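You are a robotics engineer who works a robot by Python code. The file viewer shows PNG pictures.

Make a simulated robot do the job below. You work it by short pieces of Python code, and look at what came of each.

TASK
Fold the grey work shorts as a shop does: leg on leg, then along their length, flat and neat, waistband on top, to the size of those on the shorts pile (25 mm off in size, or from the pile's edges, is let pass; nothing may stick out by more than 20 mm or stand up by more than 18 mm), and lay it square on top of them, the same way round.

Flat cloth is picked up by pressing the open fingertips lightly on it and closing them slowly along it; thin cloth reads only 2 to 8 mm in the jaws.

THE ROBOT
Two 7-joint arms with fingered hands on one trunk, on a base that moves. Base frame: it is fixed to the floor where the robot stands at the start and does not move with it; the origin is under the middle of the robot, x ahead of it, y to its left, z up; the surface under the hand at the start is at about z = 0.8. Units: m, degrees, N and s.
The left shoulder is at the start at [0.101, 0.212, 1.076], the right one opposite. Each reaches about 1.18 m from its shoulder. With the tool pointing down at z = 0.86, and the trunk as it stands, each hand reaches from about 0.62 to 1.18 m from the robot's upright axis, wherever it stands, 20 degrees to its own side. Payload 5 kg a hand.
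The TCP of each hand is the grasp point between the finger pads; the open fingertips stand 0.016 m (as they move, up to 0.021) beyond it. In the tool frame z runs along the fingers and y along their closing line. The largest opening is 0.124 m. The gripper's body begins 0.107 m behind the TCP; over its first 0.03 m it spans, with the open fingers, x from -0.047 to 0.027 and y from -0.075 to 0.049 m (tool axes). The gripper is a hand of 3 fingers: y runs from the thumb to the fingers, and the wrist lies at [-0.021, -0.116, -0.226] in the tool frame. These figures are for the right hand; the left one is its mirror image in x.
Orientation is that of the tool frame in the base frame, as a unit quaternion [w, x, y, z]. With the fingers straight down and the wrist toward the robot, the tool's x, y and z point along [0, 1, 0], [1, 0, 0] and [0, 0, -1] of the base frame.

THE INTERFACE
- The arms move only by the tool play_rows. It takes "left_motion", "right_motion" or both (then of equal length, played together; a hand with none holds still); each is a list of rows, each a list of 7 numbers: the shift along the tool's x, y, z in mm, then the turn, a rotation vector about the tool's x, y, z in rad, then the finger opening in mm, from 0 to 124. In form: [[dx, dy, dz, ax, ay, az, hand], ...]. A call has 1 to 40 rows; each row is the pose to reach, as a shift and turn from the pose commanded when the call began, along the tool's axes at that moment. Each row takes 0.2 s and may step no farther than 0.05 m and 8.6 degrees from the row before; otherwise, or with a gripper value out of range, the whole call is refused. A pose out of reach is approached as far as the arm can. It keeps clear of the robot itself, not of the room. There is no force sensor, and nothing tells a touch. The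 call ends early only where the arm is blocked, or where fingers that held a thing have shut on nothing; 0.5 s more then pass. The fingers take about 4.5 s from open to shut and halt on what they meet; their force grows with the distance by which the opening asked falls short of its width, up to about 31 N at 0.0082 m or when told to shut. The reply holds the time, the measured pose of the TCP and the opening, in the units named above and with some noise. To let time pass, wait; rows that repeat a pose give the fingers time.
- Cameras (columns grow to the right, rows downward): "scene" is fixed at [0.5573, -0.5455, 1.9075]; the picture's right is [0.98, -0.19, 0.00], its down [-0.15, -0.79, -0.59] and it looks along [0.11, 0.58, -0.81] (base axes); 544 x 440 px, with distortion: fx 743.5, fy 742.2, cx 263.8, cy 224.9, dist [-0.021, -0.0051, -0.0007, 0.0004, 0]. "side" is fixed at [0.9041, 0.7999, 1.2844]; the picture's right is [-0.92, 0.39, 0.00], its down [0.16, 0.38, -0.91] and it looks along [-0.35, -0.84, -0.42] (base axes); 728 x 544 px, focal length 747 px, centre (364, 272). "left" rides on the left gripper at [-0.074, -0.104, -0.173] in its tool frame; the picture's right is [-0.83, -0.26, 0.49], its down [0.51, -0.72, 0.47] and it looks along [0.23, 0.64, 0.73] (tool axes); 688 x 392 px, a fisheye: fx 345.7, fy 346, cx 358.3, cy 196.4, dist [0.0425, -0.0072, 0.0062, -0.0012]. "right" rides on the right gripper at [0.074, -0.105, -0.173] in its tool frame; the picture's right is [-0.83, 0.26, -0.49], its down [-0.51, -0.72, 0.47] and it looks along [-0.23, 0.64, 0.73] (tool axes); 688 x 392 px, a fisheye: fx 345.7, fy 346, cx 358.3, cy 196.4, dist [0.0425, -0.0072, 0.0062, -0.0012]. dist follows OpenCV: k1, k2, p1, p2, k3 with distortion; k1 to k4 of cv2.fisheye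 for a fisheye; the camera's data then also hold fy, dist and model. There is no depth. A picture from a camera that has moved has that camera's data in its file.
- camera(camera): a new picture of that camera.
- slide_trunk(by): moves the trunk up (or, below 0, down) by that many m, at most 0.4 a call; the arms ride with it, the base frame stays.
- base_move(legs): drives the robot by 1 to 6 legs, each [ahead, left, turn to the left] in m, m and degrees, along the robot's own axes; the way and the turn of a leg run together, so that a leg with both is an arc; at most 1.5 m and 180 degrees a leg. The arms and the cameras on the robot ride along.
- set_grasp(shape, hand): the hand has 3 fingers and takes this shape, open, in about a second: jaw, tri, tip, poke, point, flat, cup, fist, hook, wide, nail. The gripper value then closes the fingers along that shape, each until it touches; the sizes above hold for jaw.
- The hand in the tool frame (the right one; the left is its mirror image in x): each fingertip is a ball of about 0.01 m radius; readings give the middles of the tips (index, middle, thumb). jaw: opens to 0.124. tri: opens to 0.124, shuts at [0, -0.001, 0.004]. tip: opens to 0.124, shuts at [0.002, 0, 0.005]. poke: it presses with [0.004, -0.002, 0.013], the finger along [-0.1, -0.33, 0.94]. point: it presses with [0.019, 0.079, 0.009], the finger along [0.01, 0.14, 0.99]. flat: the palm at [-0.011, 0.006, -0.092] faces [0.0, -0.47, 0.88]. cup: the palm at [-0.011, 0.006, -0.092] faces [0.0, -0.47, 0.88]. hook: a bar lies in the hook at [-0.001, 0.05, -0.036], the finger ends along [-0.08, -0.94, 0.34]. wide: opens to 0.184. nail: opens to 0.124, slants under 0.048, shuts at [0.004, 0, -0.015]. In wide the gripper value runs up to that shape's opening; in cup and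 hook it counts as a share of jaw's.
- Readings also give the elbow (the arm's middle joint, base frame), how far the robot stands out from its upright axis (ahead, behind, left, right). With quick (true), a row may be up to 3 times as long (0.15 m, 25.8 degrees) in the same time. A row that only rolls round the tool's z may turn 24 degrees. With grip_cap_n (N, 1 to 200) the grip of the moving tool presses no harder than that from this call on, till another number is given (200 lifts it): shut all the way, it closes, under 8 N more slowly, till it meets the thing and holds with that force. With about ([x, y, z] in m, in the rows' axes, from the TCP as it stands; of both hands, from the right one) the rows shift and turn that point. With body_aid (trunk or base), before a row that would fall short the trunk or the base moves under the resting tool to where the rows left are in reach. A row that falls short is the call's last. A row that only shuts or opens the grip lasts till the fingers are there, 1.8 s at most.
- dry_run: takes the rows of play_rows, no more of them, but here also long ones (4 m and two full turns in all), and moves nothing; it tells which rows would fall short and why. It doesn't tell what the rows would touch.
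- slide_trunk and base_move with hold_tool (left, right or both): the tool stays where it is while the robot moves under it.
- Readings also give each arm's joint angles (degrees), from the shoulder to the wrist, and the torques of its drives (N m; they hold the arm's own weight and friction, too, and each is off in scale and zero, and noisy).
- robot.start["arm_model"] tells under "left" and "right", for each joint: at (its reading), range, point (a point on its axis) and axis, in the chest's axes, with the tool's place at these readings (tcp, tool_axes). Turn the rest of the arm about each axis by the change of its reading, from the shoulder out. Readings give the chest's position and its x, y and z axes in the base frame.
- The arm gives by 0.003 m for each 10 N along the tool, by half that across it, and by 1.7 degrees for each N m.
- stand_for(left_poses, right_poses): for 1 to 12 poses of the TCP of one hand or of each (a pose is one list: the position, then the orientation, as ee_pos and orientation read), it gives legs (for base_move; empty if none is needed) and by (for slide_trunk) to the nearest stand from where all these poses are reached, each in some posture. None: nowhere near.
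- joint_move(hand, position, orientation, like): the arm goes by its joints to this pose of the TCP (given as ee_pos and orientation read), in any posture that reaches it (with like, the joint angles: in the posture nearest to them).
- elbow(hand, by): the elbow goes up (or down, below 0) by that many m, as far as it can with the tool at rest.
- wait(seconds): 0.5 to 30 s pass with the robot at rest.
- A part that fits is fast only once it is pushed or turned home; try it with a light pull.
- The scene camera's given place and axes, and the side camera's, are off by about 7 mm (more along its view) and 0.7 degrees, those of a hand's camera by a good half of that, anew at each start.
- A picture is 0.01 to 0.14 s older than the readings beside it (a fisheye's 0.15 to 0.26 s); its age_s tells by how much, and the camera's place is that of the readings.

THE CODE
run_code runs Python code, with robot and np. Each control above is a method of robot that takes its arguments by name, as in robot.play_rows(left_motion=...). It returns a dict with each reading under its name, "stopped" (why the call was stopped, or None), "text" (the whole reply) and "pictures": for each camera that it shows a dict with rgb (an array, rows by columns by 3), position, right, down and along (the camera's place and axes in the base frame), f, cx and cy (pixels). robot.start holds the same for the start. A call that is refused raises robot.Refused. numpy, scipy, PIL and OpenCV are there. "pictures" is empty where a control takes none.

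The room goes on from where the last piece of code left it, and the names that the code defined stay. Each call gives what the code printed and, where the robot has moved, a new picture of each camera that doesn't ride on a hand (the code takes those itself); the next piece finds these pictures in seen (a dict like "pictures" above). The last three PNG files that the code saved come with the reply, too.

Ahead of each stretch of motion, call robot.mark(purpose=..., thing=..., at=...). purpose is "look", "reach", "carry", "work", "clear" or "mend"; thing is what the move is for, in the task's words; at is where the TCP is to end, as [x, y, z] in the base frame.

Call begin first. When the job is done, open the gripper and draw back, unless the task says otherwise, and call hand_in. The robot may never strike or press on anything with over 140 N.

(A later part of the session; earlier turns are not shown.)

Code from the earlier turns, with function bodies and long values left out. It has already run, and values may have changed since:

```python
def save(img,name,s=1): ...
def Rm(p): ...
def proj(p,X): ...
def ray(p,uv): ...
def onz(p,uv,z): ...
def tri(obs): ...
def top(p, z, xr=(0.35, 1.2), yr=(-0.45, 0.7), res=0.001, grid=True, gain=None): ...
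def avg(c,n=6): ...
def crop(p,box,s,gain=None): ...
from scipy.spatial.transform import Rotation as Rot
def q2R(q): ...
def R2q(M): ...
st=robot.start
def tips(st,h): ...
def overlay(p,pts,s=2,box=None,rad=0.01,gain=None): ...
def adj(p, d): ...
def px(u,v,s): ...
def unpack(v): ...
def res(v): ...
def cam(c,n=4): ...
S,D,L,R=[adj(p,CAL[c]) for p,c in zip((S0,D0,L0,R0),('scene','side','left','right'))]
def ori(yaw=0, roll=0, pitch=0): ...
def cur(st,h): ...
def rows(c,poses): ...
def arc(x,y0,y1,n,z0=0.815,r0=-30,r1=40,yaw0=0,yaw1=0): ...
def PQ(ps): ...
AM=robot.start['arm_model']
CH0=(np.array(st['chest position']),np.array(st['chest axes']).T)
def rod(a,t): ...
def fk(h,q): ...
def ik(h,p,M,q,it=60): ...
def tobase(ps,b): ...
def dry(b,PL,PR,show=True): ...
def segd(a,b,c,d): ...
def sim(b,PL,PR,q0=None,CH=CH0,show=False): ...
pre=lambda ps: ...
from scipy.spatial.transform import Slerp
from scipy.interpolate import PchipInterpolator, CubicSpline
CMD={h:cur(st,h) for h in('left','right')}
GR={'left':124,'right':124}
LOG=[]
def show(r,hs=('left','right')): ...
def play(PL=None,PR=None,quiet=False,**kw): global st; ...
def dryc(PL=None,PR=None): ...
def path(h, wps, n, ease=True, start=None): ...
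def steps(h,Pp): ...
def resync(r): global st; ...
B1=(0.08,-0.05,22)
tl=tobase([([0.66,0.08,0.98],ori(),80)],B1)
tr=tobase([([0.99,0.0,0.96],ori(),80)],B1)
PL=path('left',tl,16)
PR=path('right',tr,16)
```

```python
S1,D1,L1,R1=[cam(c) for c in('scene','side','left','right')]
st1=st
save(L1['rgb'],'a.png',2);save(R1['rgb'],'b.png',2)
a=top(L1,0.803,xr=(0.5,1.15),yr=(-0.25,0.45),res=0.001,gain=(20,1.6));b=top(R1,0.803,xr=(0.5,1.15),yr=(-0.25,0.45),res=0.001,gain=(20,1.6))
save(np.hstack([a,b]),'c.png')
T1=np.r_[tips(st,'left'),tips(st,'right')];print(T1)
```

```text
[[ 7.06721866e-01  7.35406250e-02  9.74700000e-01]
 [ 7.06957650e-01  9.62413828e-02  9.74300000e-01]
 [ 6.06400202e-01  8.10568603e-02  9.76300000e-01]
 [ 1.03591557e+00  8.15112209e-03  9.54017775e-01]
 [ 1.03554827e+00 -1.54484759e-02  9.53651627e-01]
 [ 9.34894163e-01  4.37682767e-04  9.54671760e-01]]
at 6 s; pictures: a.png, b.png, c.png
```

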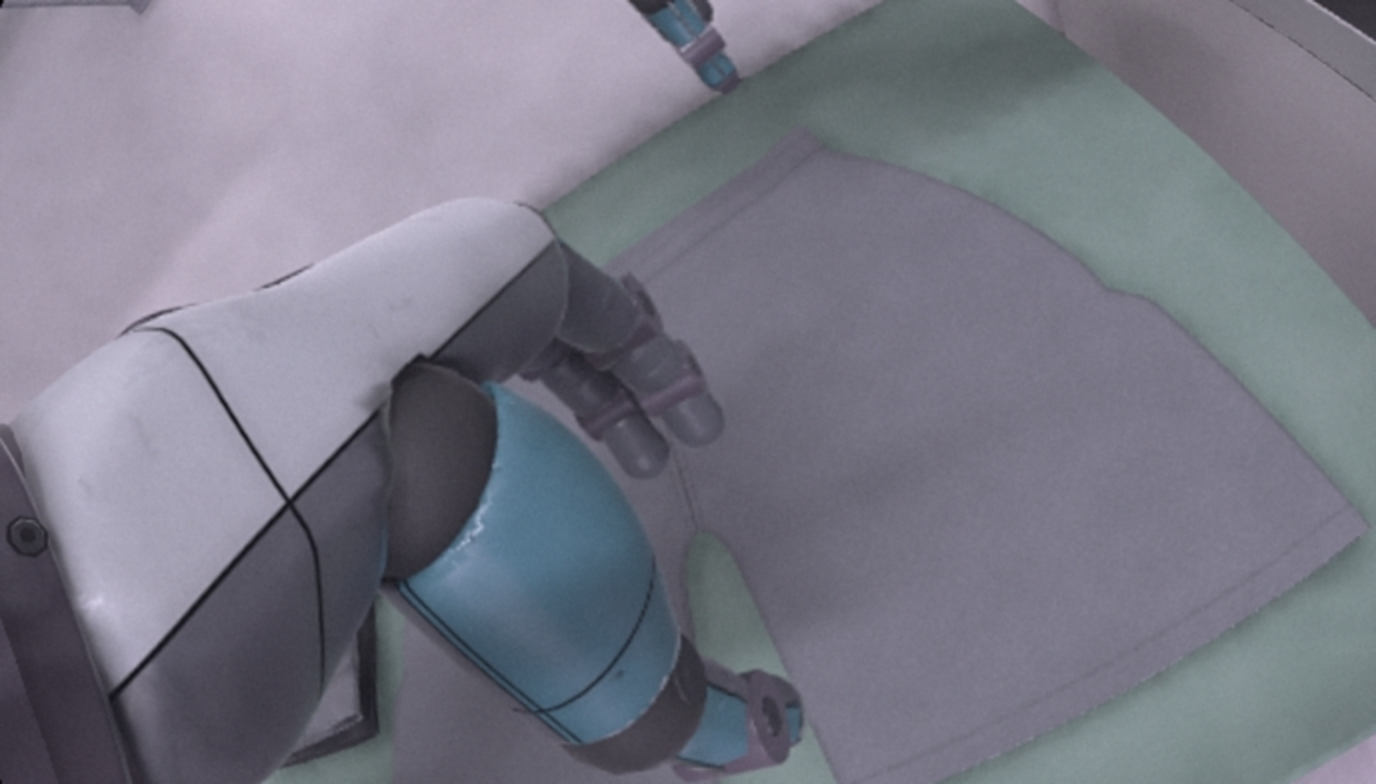

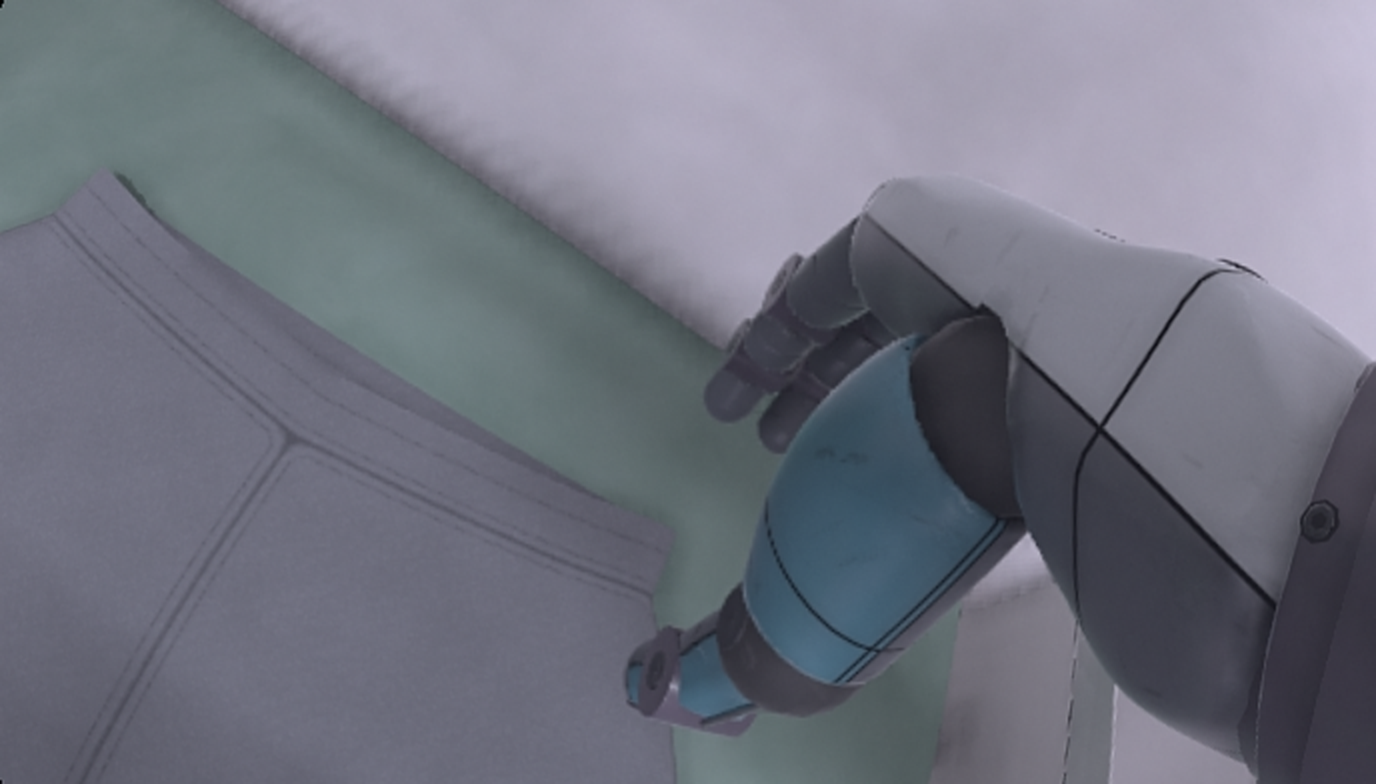

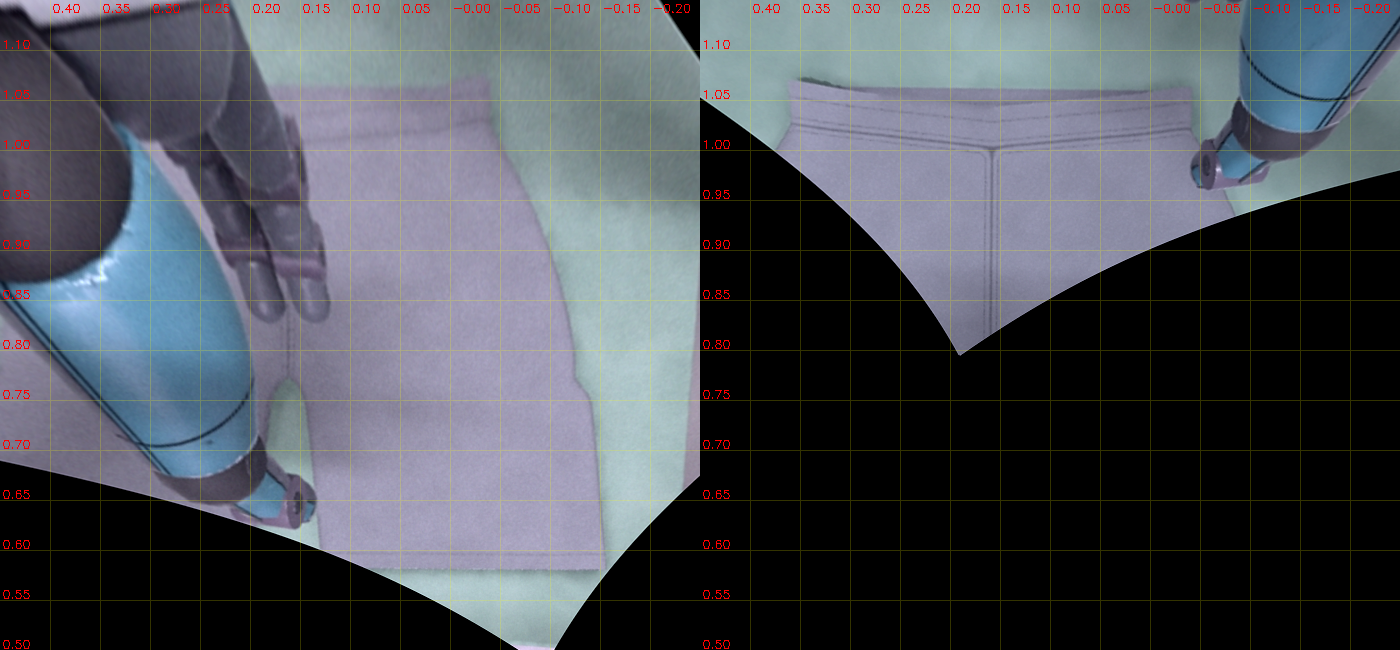

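```python
GL=np.array([0.63,-0.132,0.826]);GRt=np.array([1.012,-0.015,0.826])
PL=path('left',[(GL+[0,0.02,0.045],ori(),54),(GL,ori(),50)],14)
PR=path('right',[(GRt+[0,0,0.04],ori(),54),(GRt,ori(),50)],14)
print(steps('left',PL),steps('right',PR))
if dryc(PL,PR):
    r=play(PL,PR)
    S2,D2,L2,R2=[cam(c) for c in('scene','side','left','right')];st2=st
    save(L2['rgb'],'a.png',2);save(R2['rgb'],'b.png',2)
    save(overlay(D2,np.r_[tips(st,'left'),tips(st,'right')],3,(0,200,420,400)),'c.png')
```

```text
(np.float64(0.026), np.float64(0.0)) (np.float64(0.013), np.float64(0.0))
dry: every row is in reach
t 9.1 stopped None base [0.0759, -0.0513, 22.1] chest [0.1547, -0.0165, 1.0876]
left [ 0.6287 -0.1326  0.8263] err mm [-1.3 -0.6  0.3] deg [ 0.1 -0.1  0.2] open 0.0513 elbow [0.5479, 0.33, 1.062]
   tips [[-0.0092, 0.0342, 0.0047], [0.0154, 0.0349, 0.0049], [-0.0001, -0.0356, 0.0029]] q [125.2, -0.1, -92.3, 121.0, 50.9, -94.8, 98.1] tau [34.24, 2.67, 19.13, -0.5, -1.43, -0.11, -0.17]
right [ 1.012  -0.0157  0.8267] err mm [ 0.  -0.7  0.7] deg [-0.1  0.1 -0.3] open 0.0506 elbow [0.6739, -0.4172, 1.0082]
   tips [[0.0089, 0.0338, 0.0048], [-0.0156, 0.035, 0.0049], [0.0004, -0.0357, 0.0039]] q [112.8, 51.7, -73.4, 95.9, -131.3, 80.4, -114.4] tau [50.36, 7.18, 16.87, 3.96, -0.74, 0.13, -0.03]
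at 9 s; pictures: scene, side, a.png, b.png, c.png
```

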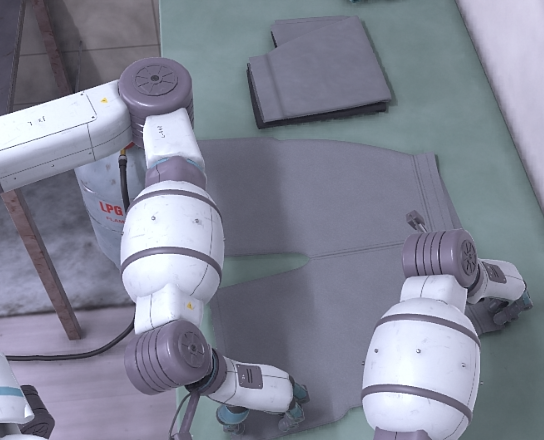

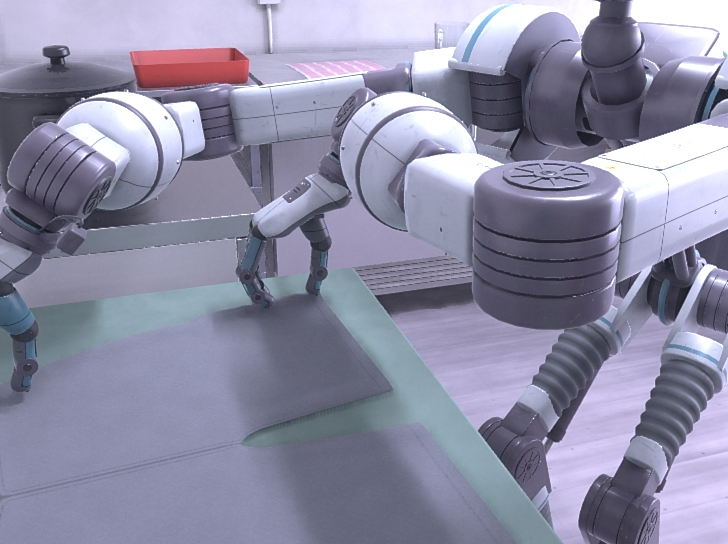

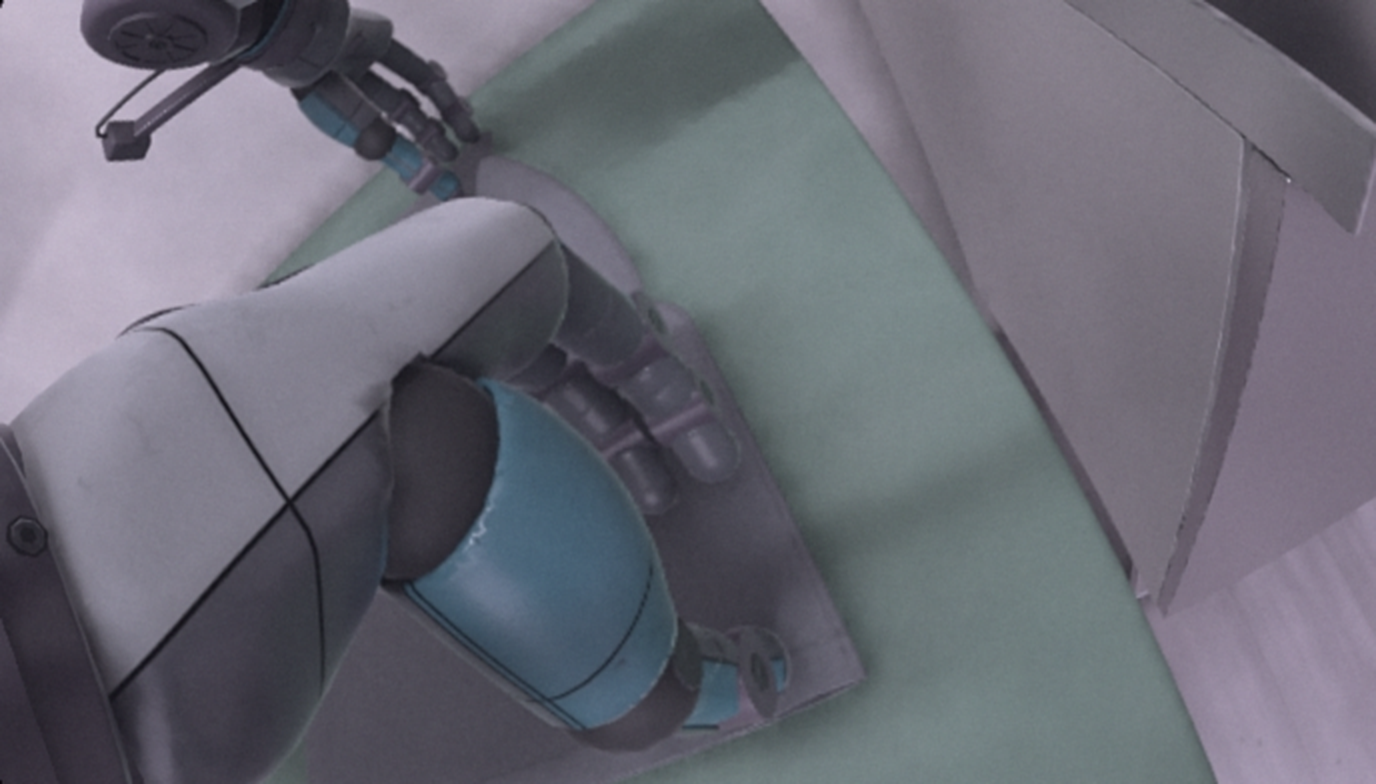

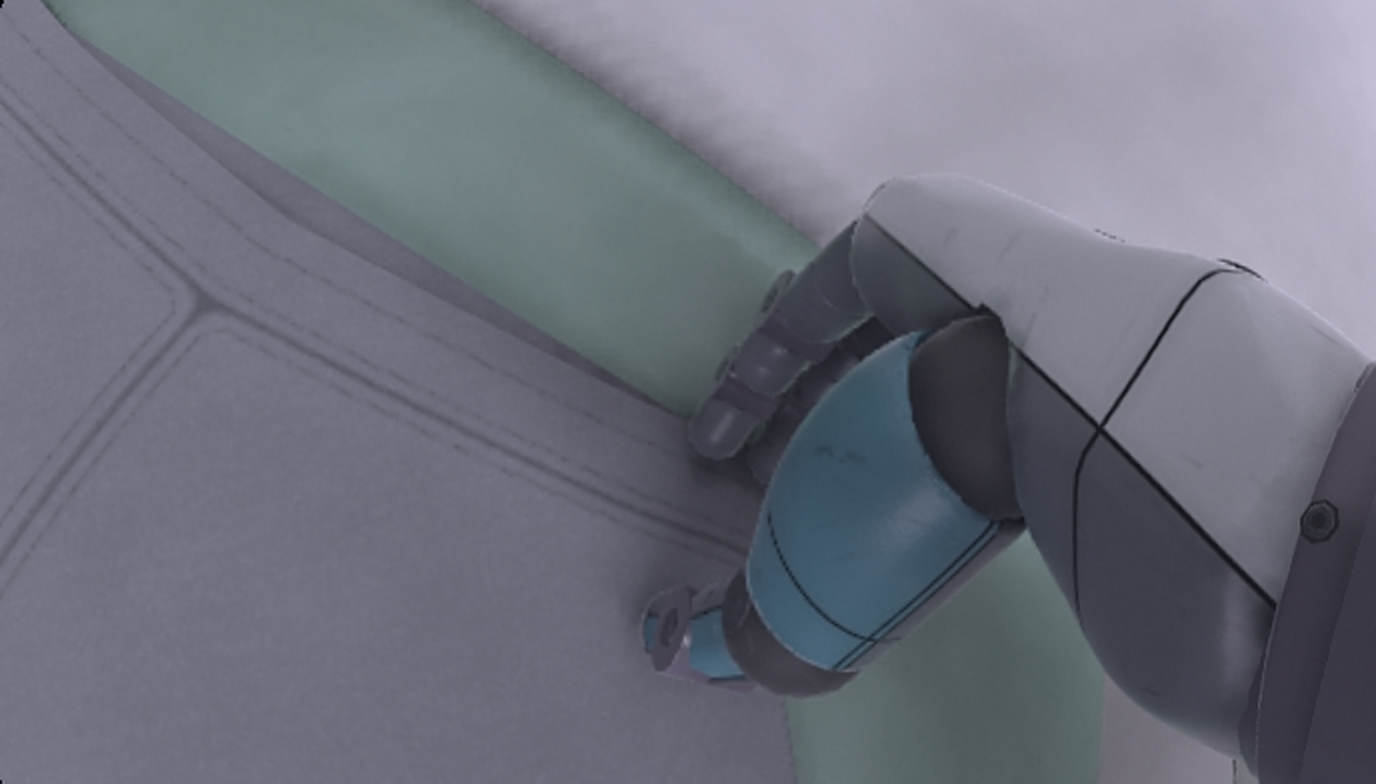

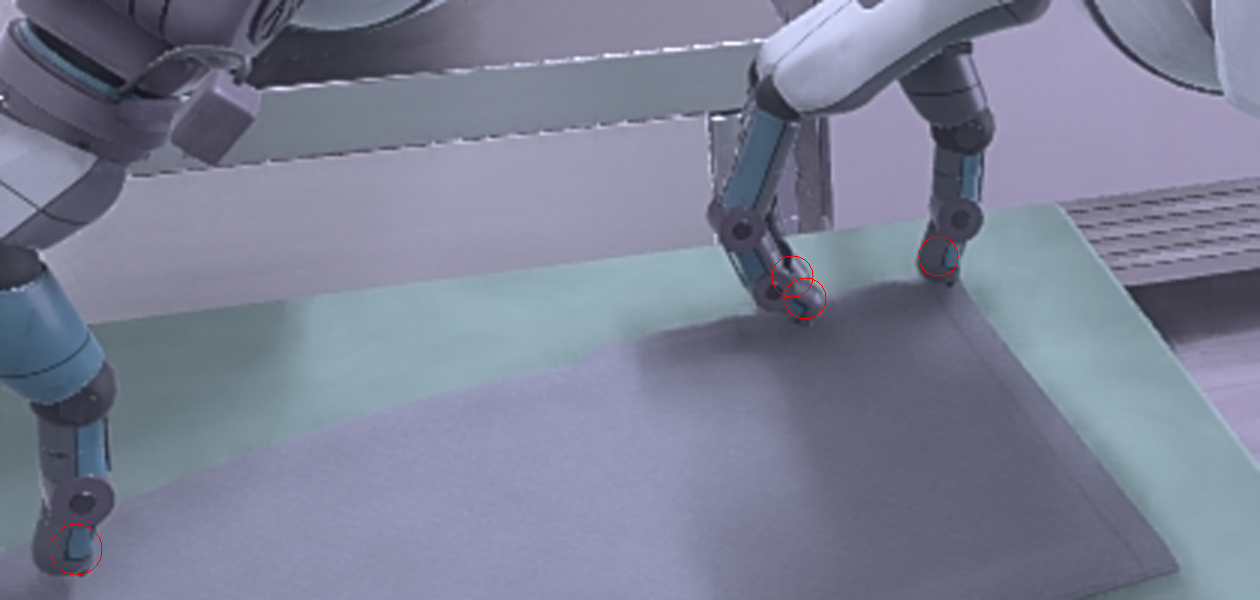

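```python
def jac(r,h):
    C=np.array(r['chest axes']).T
    t,A,ps,ax=fk(h,r[h+'_joint angles'])
    return C@np.cross(ax,t-ps).T
def force(r,r0,h):
    J=jac(r,h);dt=np.array(r[h+'_joint torques'])-r0[h+'_joint torques']
    w=np.array([1,1,1.3,1.5,4,4,4])
    return -np.linalg.lstsq((J*w).T,dt*w,rcond=None)[0]
def brief(r,r0):
    for h in('left','right'):
        p,M=cur(r,h)
        print(h,p,'err',np.round((p-CMD[h][0])*1000,1),'F',force(r,r0,h).round(1),'open',r[h+'_opening'],'tipz',[t[2] for t in r[h+'_fingertips']],'tau',r[h+'_joint torques'])
def at(h,z=None,g=None,d=(0,0,0)):
    p=CMD[h][0]+np.array(d,float)
    if z is not None: p[2]=z
    return (p,CMD[h][1],GR[h] if g is None else g)
r0=st
r=play([at('left',0.822),at('left',0.819)],[at('right',0.822),at('right',0.819)],quiet=True);brief(r,r0)
r=play([at('left',0.816)],[at('right',0.816)],quiet=True);brief(r,r0)
```

```text
left [ 0.6292 -0.1323  0.8193] err [-0.8 -0.3  0.3] F [ 0.7 -0.2 -0.7] open 0.0513 tipz [0.0047, 0.0049, 0.0029] tau [34.9, 2.3, 19.2, -0.27, -1.34, -0.12, -0.19]
right [ 1.0114 -0.0154  0.82  ] err [-0.6 -0.4  1. ] F [-2.   0.2  1. ] open 0.0508 tipz [0.0048, 0.0049, 0.0039] tau [50.06, 8.18, 16.84, 2.69, -0.88, -0.02, -0.03]
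left [ 0.6292 -0.1325  0.8177] err [-0.8 -0.5  1.7] F [0.4 0.4 3.8] open 0.0513 tipz [0.0042, 0.0049, 0.0029] tau [32.76, 1.92, 17.06, -0.26, -0.95, -0.06, -0.22]
right [ 1.0116 -0.0156  0.8177] err [-0.4 -0.6  1.7] F [-1.9 -0.   2.6] open 0.0508 tipz [0.0048, 0.0049, 0.0026] tau [48.51, 7.77, 15.94, 3.1, -0.85, 0.11, 0.03]
at 10 s; pictures: scene, side
```

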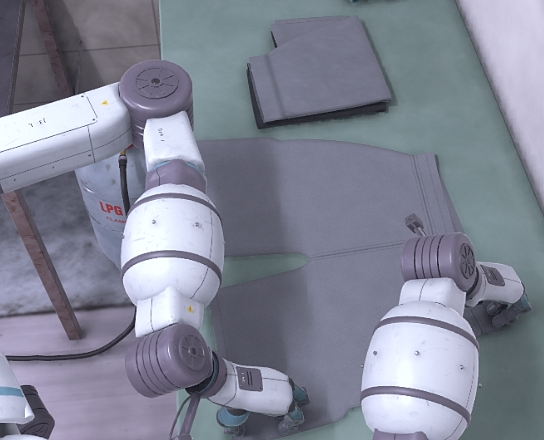

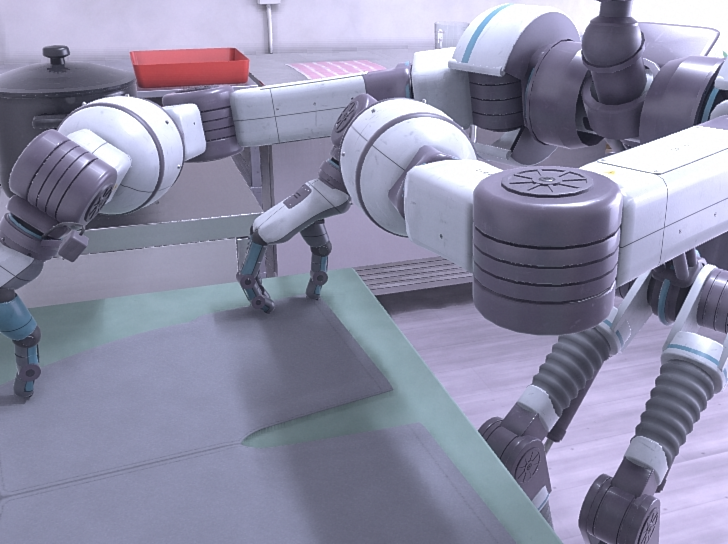

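```python
def pinch(h,z,sgn,M=None,g0=None,gend=6,step=4,frac=1.0):
    # sgn=+1: fingers stay, thumb slides; -1: thumb stays, fingers slide; 0: both
    p0,M0=CMD[h];M=M0 if M is None else M;g0=GR[h] if g0 is None else g0
    y=M[:,1].copy();y[2]=0;y/=np.linalg.norm(y)
    p=np.array([p0[0],p0[1],z]);out=[(p,M,g0)]
    for g in list(np.arange(g0-step,3.9,-step))+[0,0,0]:
        out.append((p+sgn*frac*y*(g0-max(g,gend))/2000,M,float(g)))
    return out
PL=pinch('left',0.8147,+1,ori(0,0,1.3));PR=pinch('right',0.8147,-1,ori(0,0,0.5))
robot.mark(purpose='reach',thing="grey work shorts: pinch the hem and waistband corners of the right leg",at=[float(a) for a in PL[-1][0]])
r=play(PL,PR);brief(r,r0)
S2,D2,L2,R2=[cam(c) for c in('scene','side','left','right')]
save(crop(L2,(230,120,530,392),4,(20,1.8)),'a.png');save(crop(R2,(200,120,500,392),4,(20,1.8)),'b.png')
save(crop(D2,(0,220,420,440),3,(20,1.4)),'c.png')
```

```text
t 14.1 stopped None base [0.0759, -0.0513, 22.1] chest [0.1542, -0.0165, 1.0877]
left [ 0.6508 -0.1327  0.8162] err mm [-1.2 -0.7  1.5] deg [-0.2  0.  -0. ] open 0.0064 elbow [0.547, 0.332, 1.054]
   tips [[-0.0077, 0.0114, 0.0038], [0.0162, 0.0075, 0.0016], [-0.0007, -0.0061, 0.0008]] q [124.3, 0.1, -93.2, 118.7, 48.4, -92.8, 96.5] tau [33.82, 2.24, 17.89, -0.84, -1.16, -0.07, -0.21]
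right [ 0.9893 -0.0152  0.8161] err mm [-0.7 -0.2  1.4] deg [ 0.   0.  -0.2] open 0.0057 elbow [0.6679, -0.4278, 1.0031]
   tips [[0.008, 0.0121, 0.0039], [-0.016, 0.0095, 0.0019], [0.001, -0.0047, 0.0008]] q [111.5, 53.0, -73.7, 99.9, -132.9, 81.0, -111.6] tau [46.45, 7.28, 16.46, 2.34, -0.53, 0.46, -0.1]
left [ 0.6508 -0.1327  0.8162] err [-1.2 -0.7  1.5] F [-0.3  0.3  2.4] open 0.0064 tipz [0.0038, 0.0016, 0.0008] tau [33.82, 2.24, 17.89, -0.84, -1.16, -0.07, -0.21]
right [ 0.9893 -0.0152  0.8161] err [-0.7 -0.2  1.4] F [-1.2  0.6  3.8] open 0.0057 tipz [0.0039, 0.0019, 0.0008] tau [46.45, 7.28, 16.46, 2.34, -0.53, 0.46, -0.1]
at 14 s; pictures: scene, side, a.png, b.png, c.png
```

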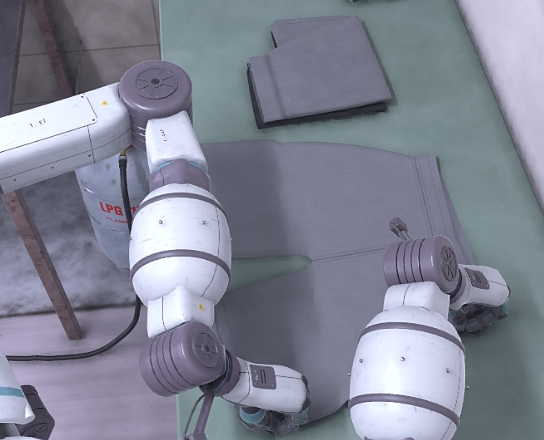

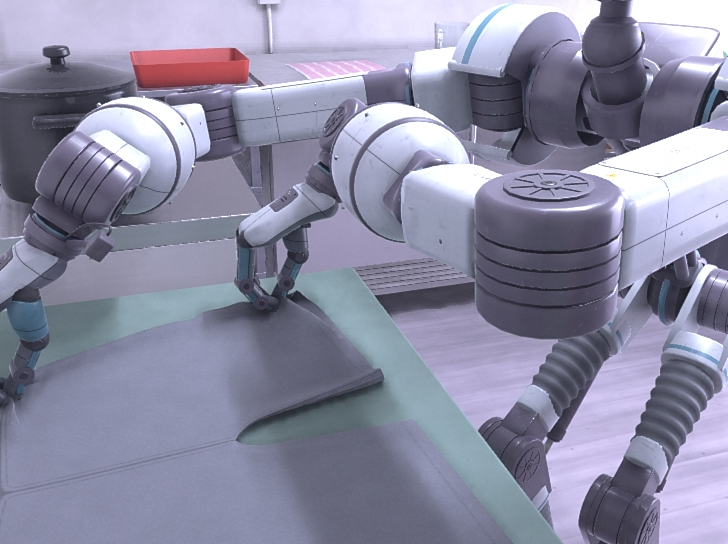

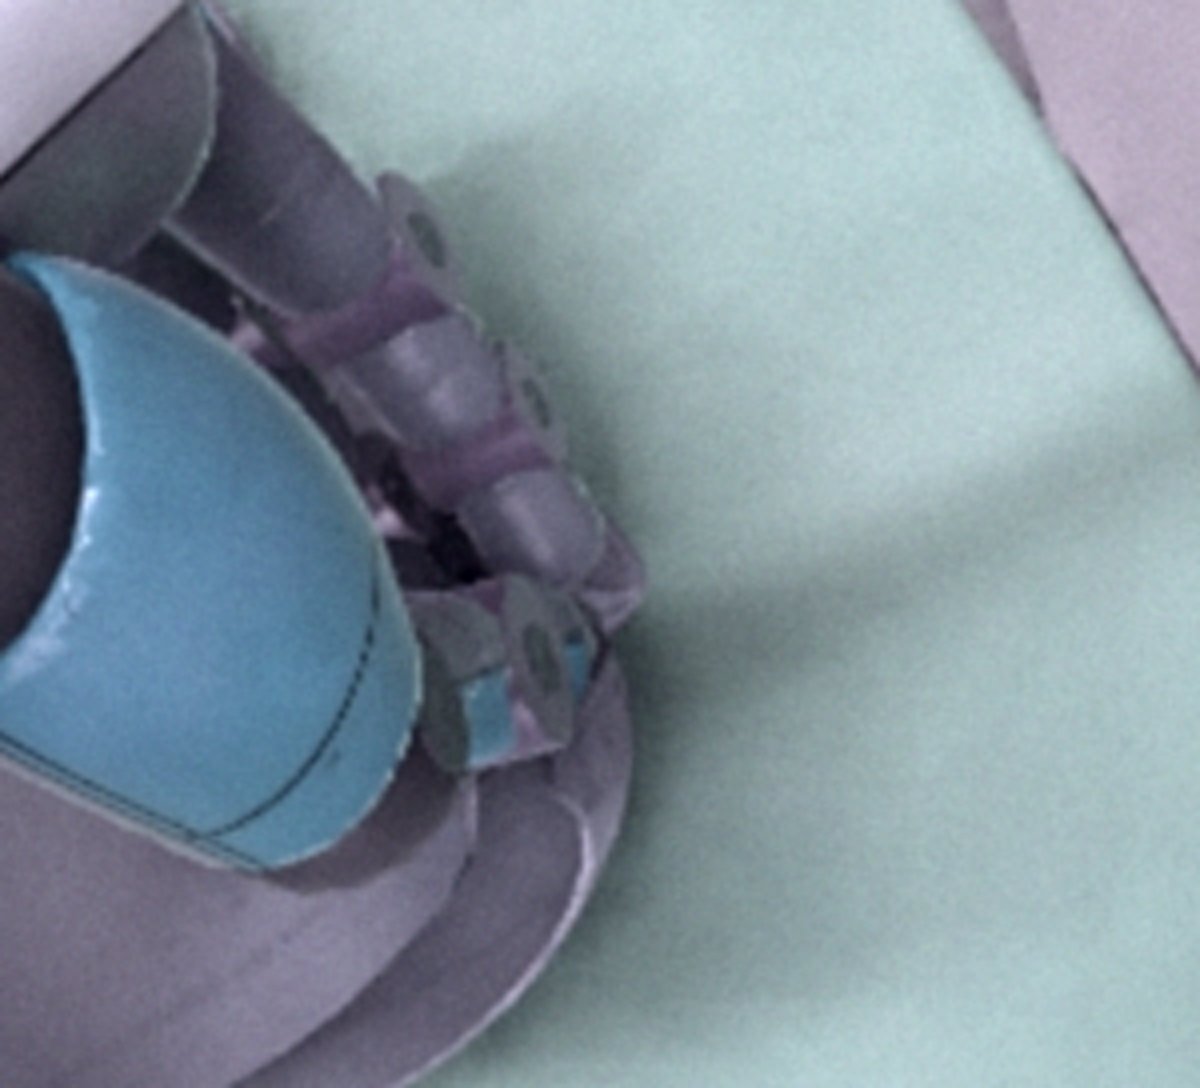

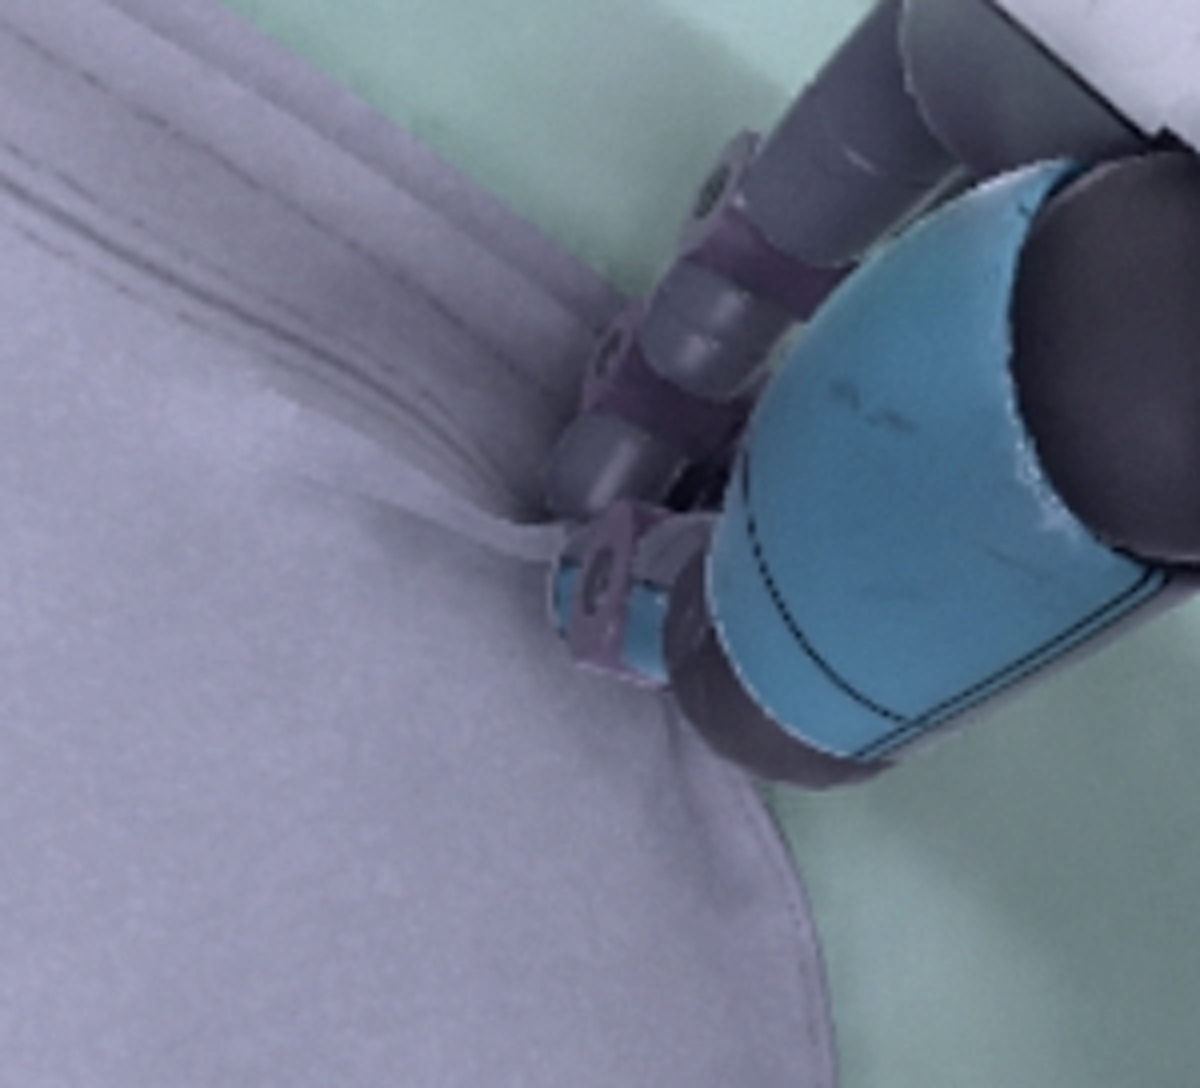

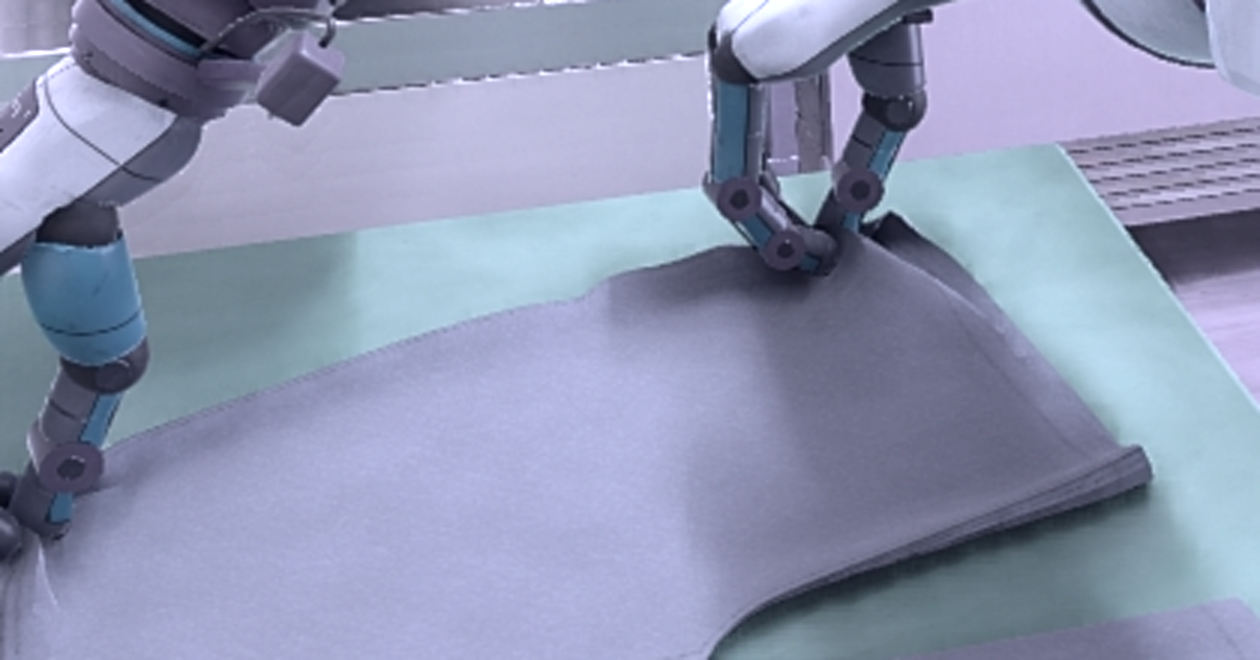

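```python
YC=0.159
def foldpose(h,a):
    # a in degrees along the arc about the centre seam
    x0,x1,r,roll,pit=(0.652,0.646,0.291,55,1.3) if h=='left' else (0.990,0.994,0.174,40,0.5)
    t=np.radians(a);k=1-0.07*np.sin(2*t)**2
    hz=r-0.022
    w=min(1,a/40)
    return (np.array([x0+(x1-x0)*w,YC-k*r*np.cos(t),0.8147+k*hz*np.sin(t)]),ori(0,roll*min(1,a/130),pit*(1-w)),0)
def ez(a0,a1,n):
    u=np.arange(1,n+1)/n;return a0+(a1-a0)*(0.4*u+0.6*(0.5-0.5*np.cos(np.pi*u)))
A=ez(0,170,30)
dryc([foldpose('left',a) for a in A],[foldpose('right',a) for a in A])
A=ez(0,90,20)
PL=[foldpose('left',a) for a in A];PR=[foldpose('right',a) for a in A]
print(steps('left',PL),steps('right',PR))
if dryc(PL,PR):
    robot.mark(purpose='work',thing="grey work shorts: fold the right leg onto the left leg",at=[0.646,0.44,0.84])
    r=play(PL,PR)
    S2,D2,L2,R2=[cam(c) for c in('scene','side','left','right')]
    save(L2['rgb'],'a.png',2);save(R2['rgb'],'b.png',2);save(D2['rgb'],'c.png',2)
```

```text
dry: every row is in reach
(np.float64(0.027), np.float64(2.5)) (np.float64(0.016), np.float64(1.9))
dry: every row is in reach
t 18.6 stopped None base [0.0758, -0.0513, 22.1] chest [0.1545, -0.0162, 1.0873]
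left [0.6458 0.1592 1.0838] err mm [-0.2  0.2  0.1] deg [ 0.   0.1 -0.1] open 0.006 elbow [0.289, 0.621, 1.039]
   tips [[-0.0088, 0.0122, 0.0039], [0.0149, 0.0073, 0.002], [-0.0007, -0.0061, 0.0008]] q [117.2, 47.0, -54.1, 124.9, 87.4, -68.3, 69.1] tau [35.06, 4.18, 17.61, -2.98, -0.47, 1.66, -0.22]
right [0.9933 0.1587 0.9675] err mm [-0.7 -0.3  0.8] deg [ 0.3 -0.1  0. ] open 0.0039 elbow [0.7229, -0.1701, 1.137]
   tips [[0.0041, 0.0122, 0.0035], [-0.016, 0.0095, 0.0019], [-0.0013, -0.0034, 0.0009]] q [134.4, 21.6, -90.1, 73.6, -128.4, 104.2, -123.0] tau [63.16, 4.08, 15.82, -0.61, -1.33, 0.29, 0.04]
at 20 s; pictures: scene, side, a.png, b.png, c.png
```

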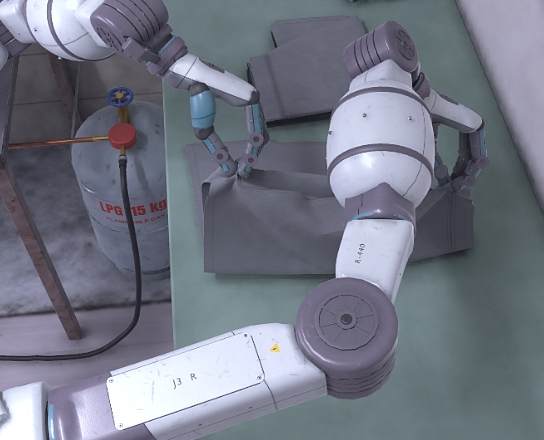

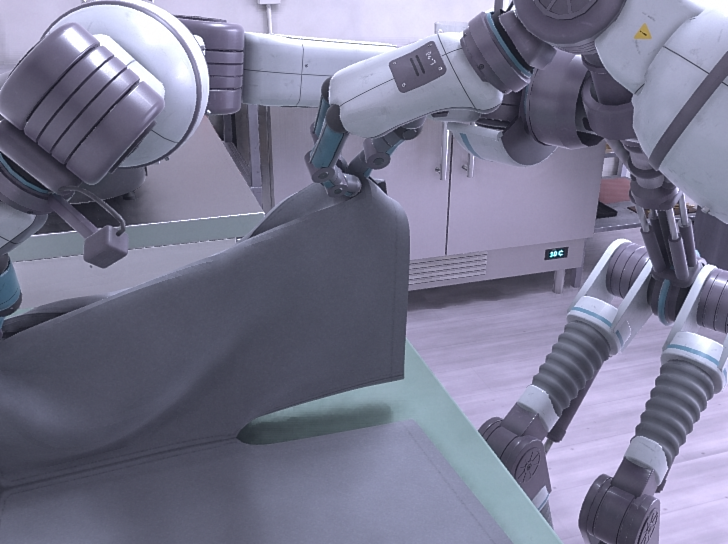

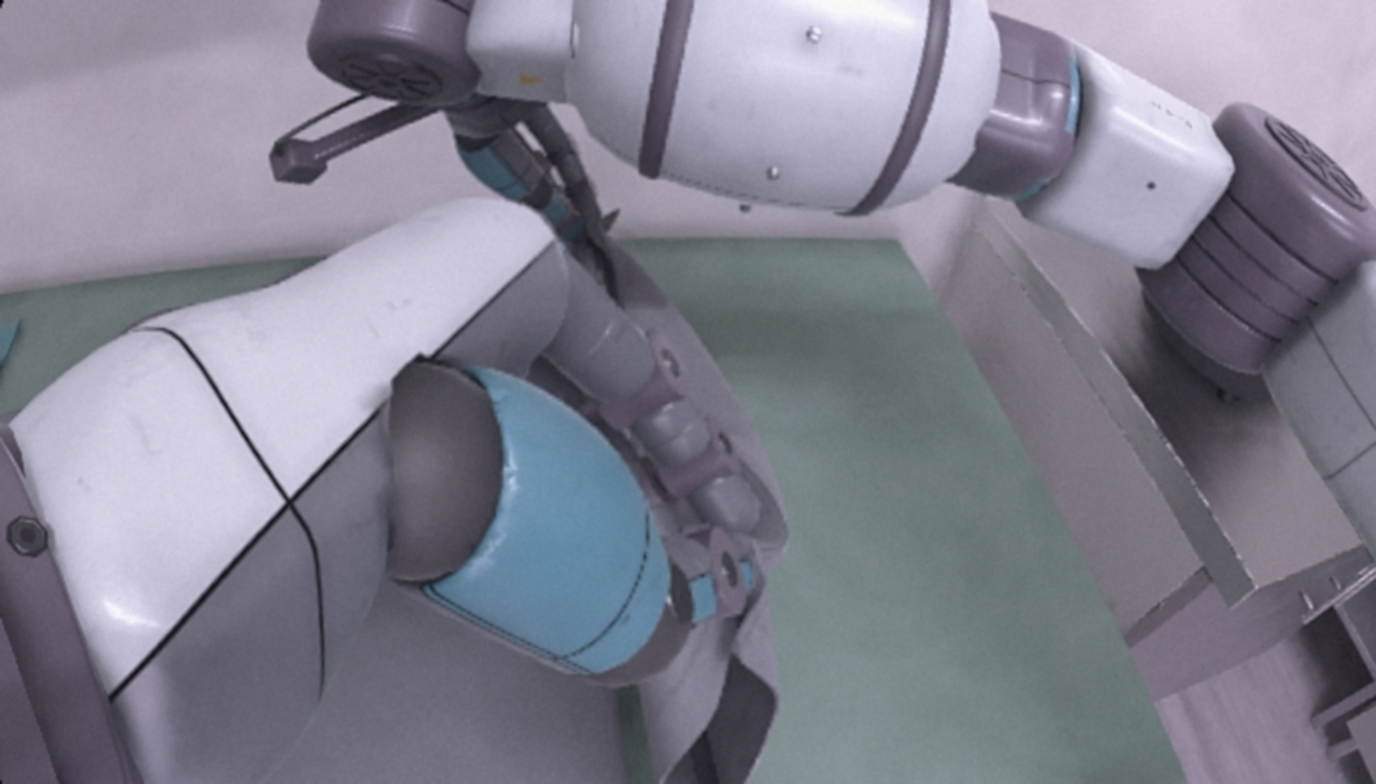

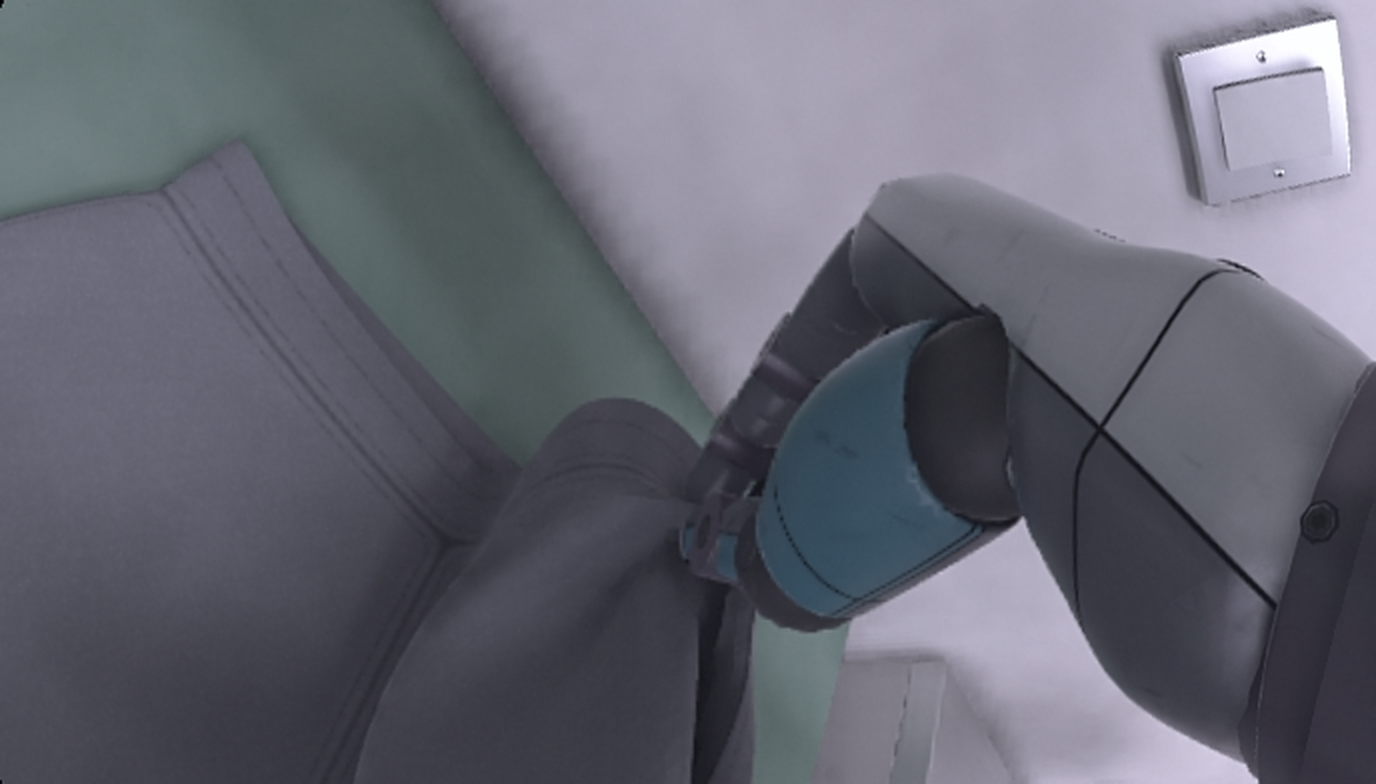

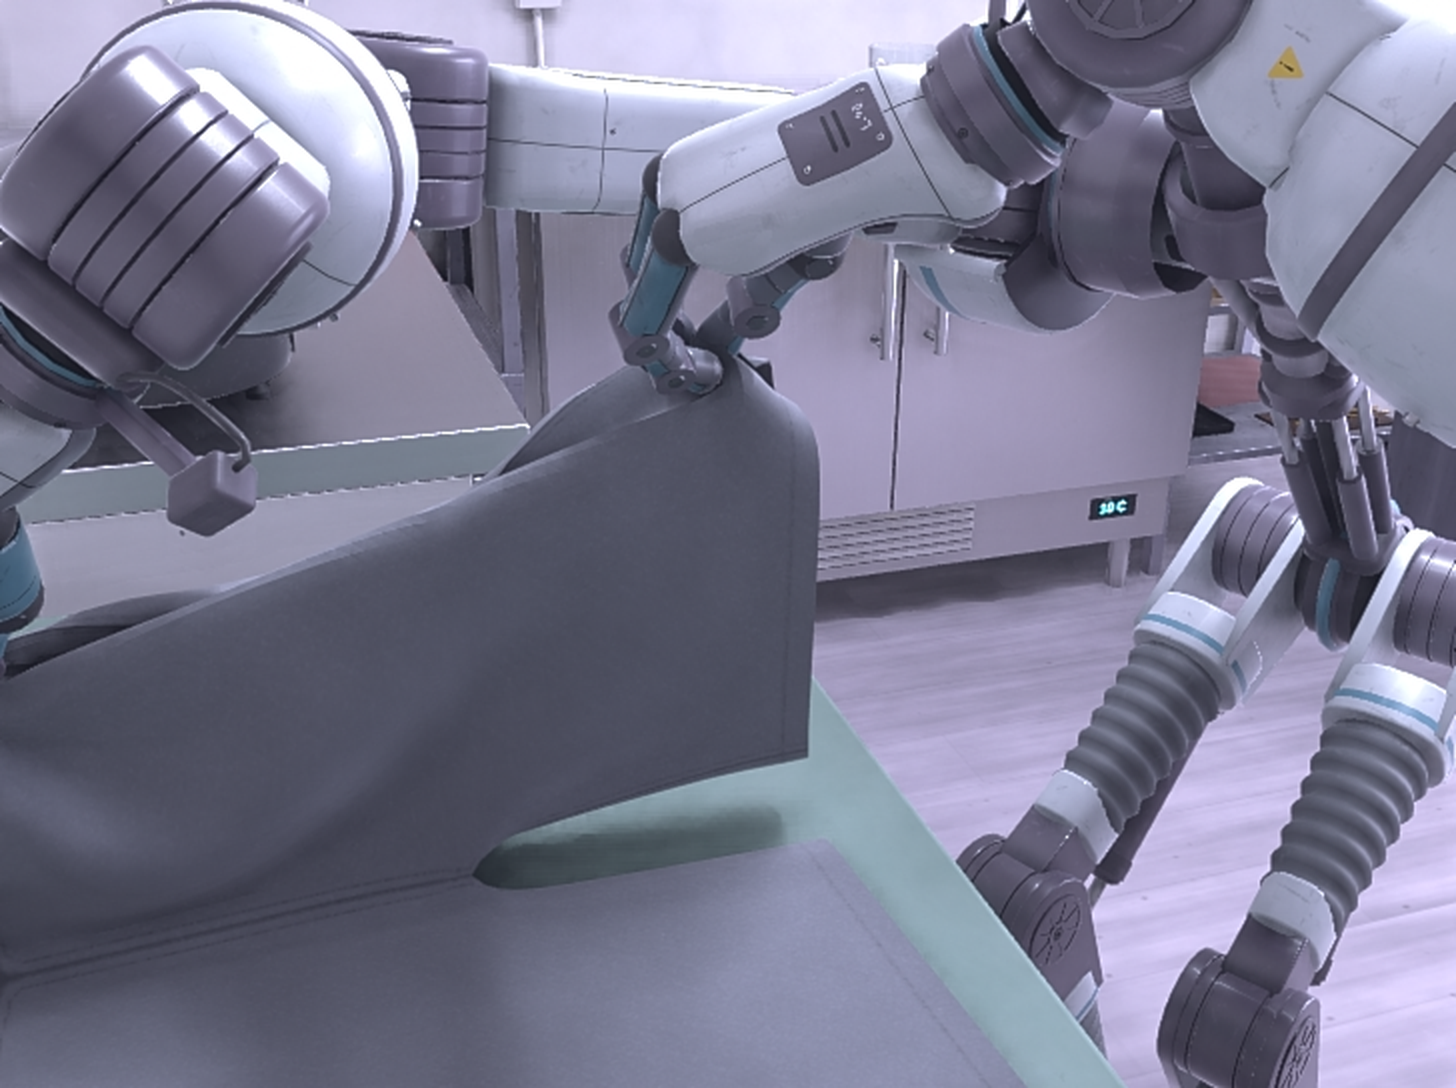

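```python
A=ez(90,158,16)
PL=[foldpose('left',a) for a in A];PR=[foldpose('right',a) for a in A]
print(steps('left',PL),steps('right',PR),PL[-1][0],PR[-1][0])
Sap=S2
if dryc(PL,PR):
    r=play(PL,PR)
    S2,D2,L2,R2=[cam(c) for c in('scene','side','left','right')]
    save(np.hstack([top(p,0.803,xr=(0.5,1.15),yr=(0.0,0.6),res=0.0008,gain=(20,1.6)) for p in(Sap,S2)]),'a.png')
    save(np.vstack([L2['rgb'],R2['rgb']]),'b.png',1.7);save(S2['rgb'],'c.png',2.5)
```

```text
(np.float64(0.027), np.float64(2.4)) (np.float64(0.016), np.float64(1.7)) [0.646      0.4196967  0.91206534] [0.994      0.3148805  0.86971685]
dry: every row is in reach
t 23.5 stopped None base [0.0759, -0.0513, 22.1] chest [0.1551, -0.016, 1.0868]
left [0.6463 0.4195 0.9123] err mm [ 0.3 -0.2  0.2] deg [-0.2  0.1  0. ] open 0.0055 elbow [0.0961, 0.6481, 0.946]
   tips [[-0.0088, 0.0122, 0.0039], [0.0149, 0.0073, 0.002], [-0.0007, -0.0061, 0.0008]] q [83.6, 65.9, -41.8, 105.0, 119.7, -53.8, 17.8] tau [29.81, 21.23, 20.09, 2.74, 1.06, 0.86, -0.26]
right [0.9937 0.3149 0.8702] err mm [-0.3  0.   0.5] deg [ 0.4 -0.2 -0.2] open 0.0039 elbow [0.642, 0.0681, 1.081]
   tips [[0.0041, 0.0122, 0.0035], [-0.016, 0.0095, 0.0019], [-0.0013, -0.0034, 0.0009]] q [128.2, -8.9, -99.2, 32.0, -132.2, 97.7, -133.0] tau [67.26, 3.81, 7.19, -1.06, -1.44, 0.45, 0.13]
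at 24 s; pictures: scene, side, a.png, b.png, c.png
```

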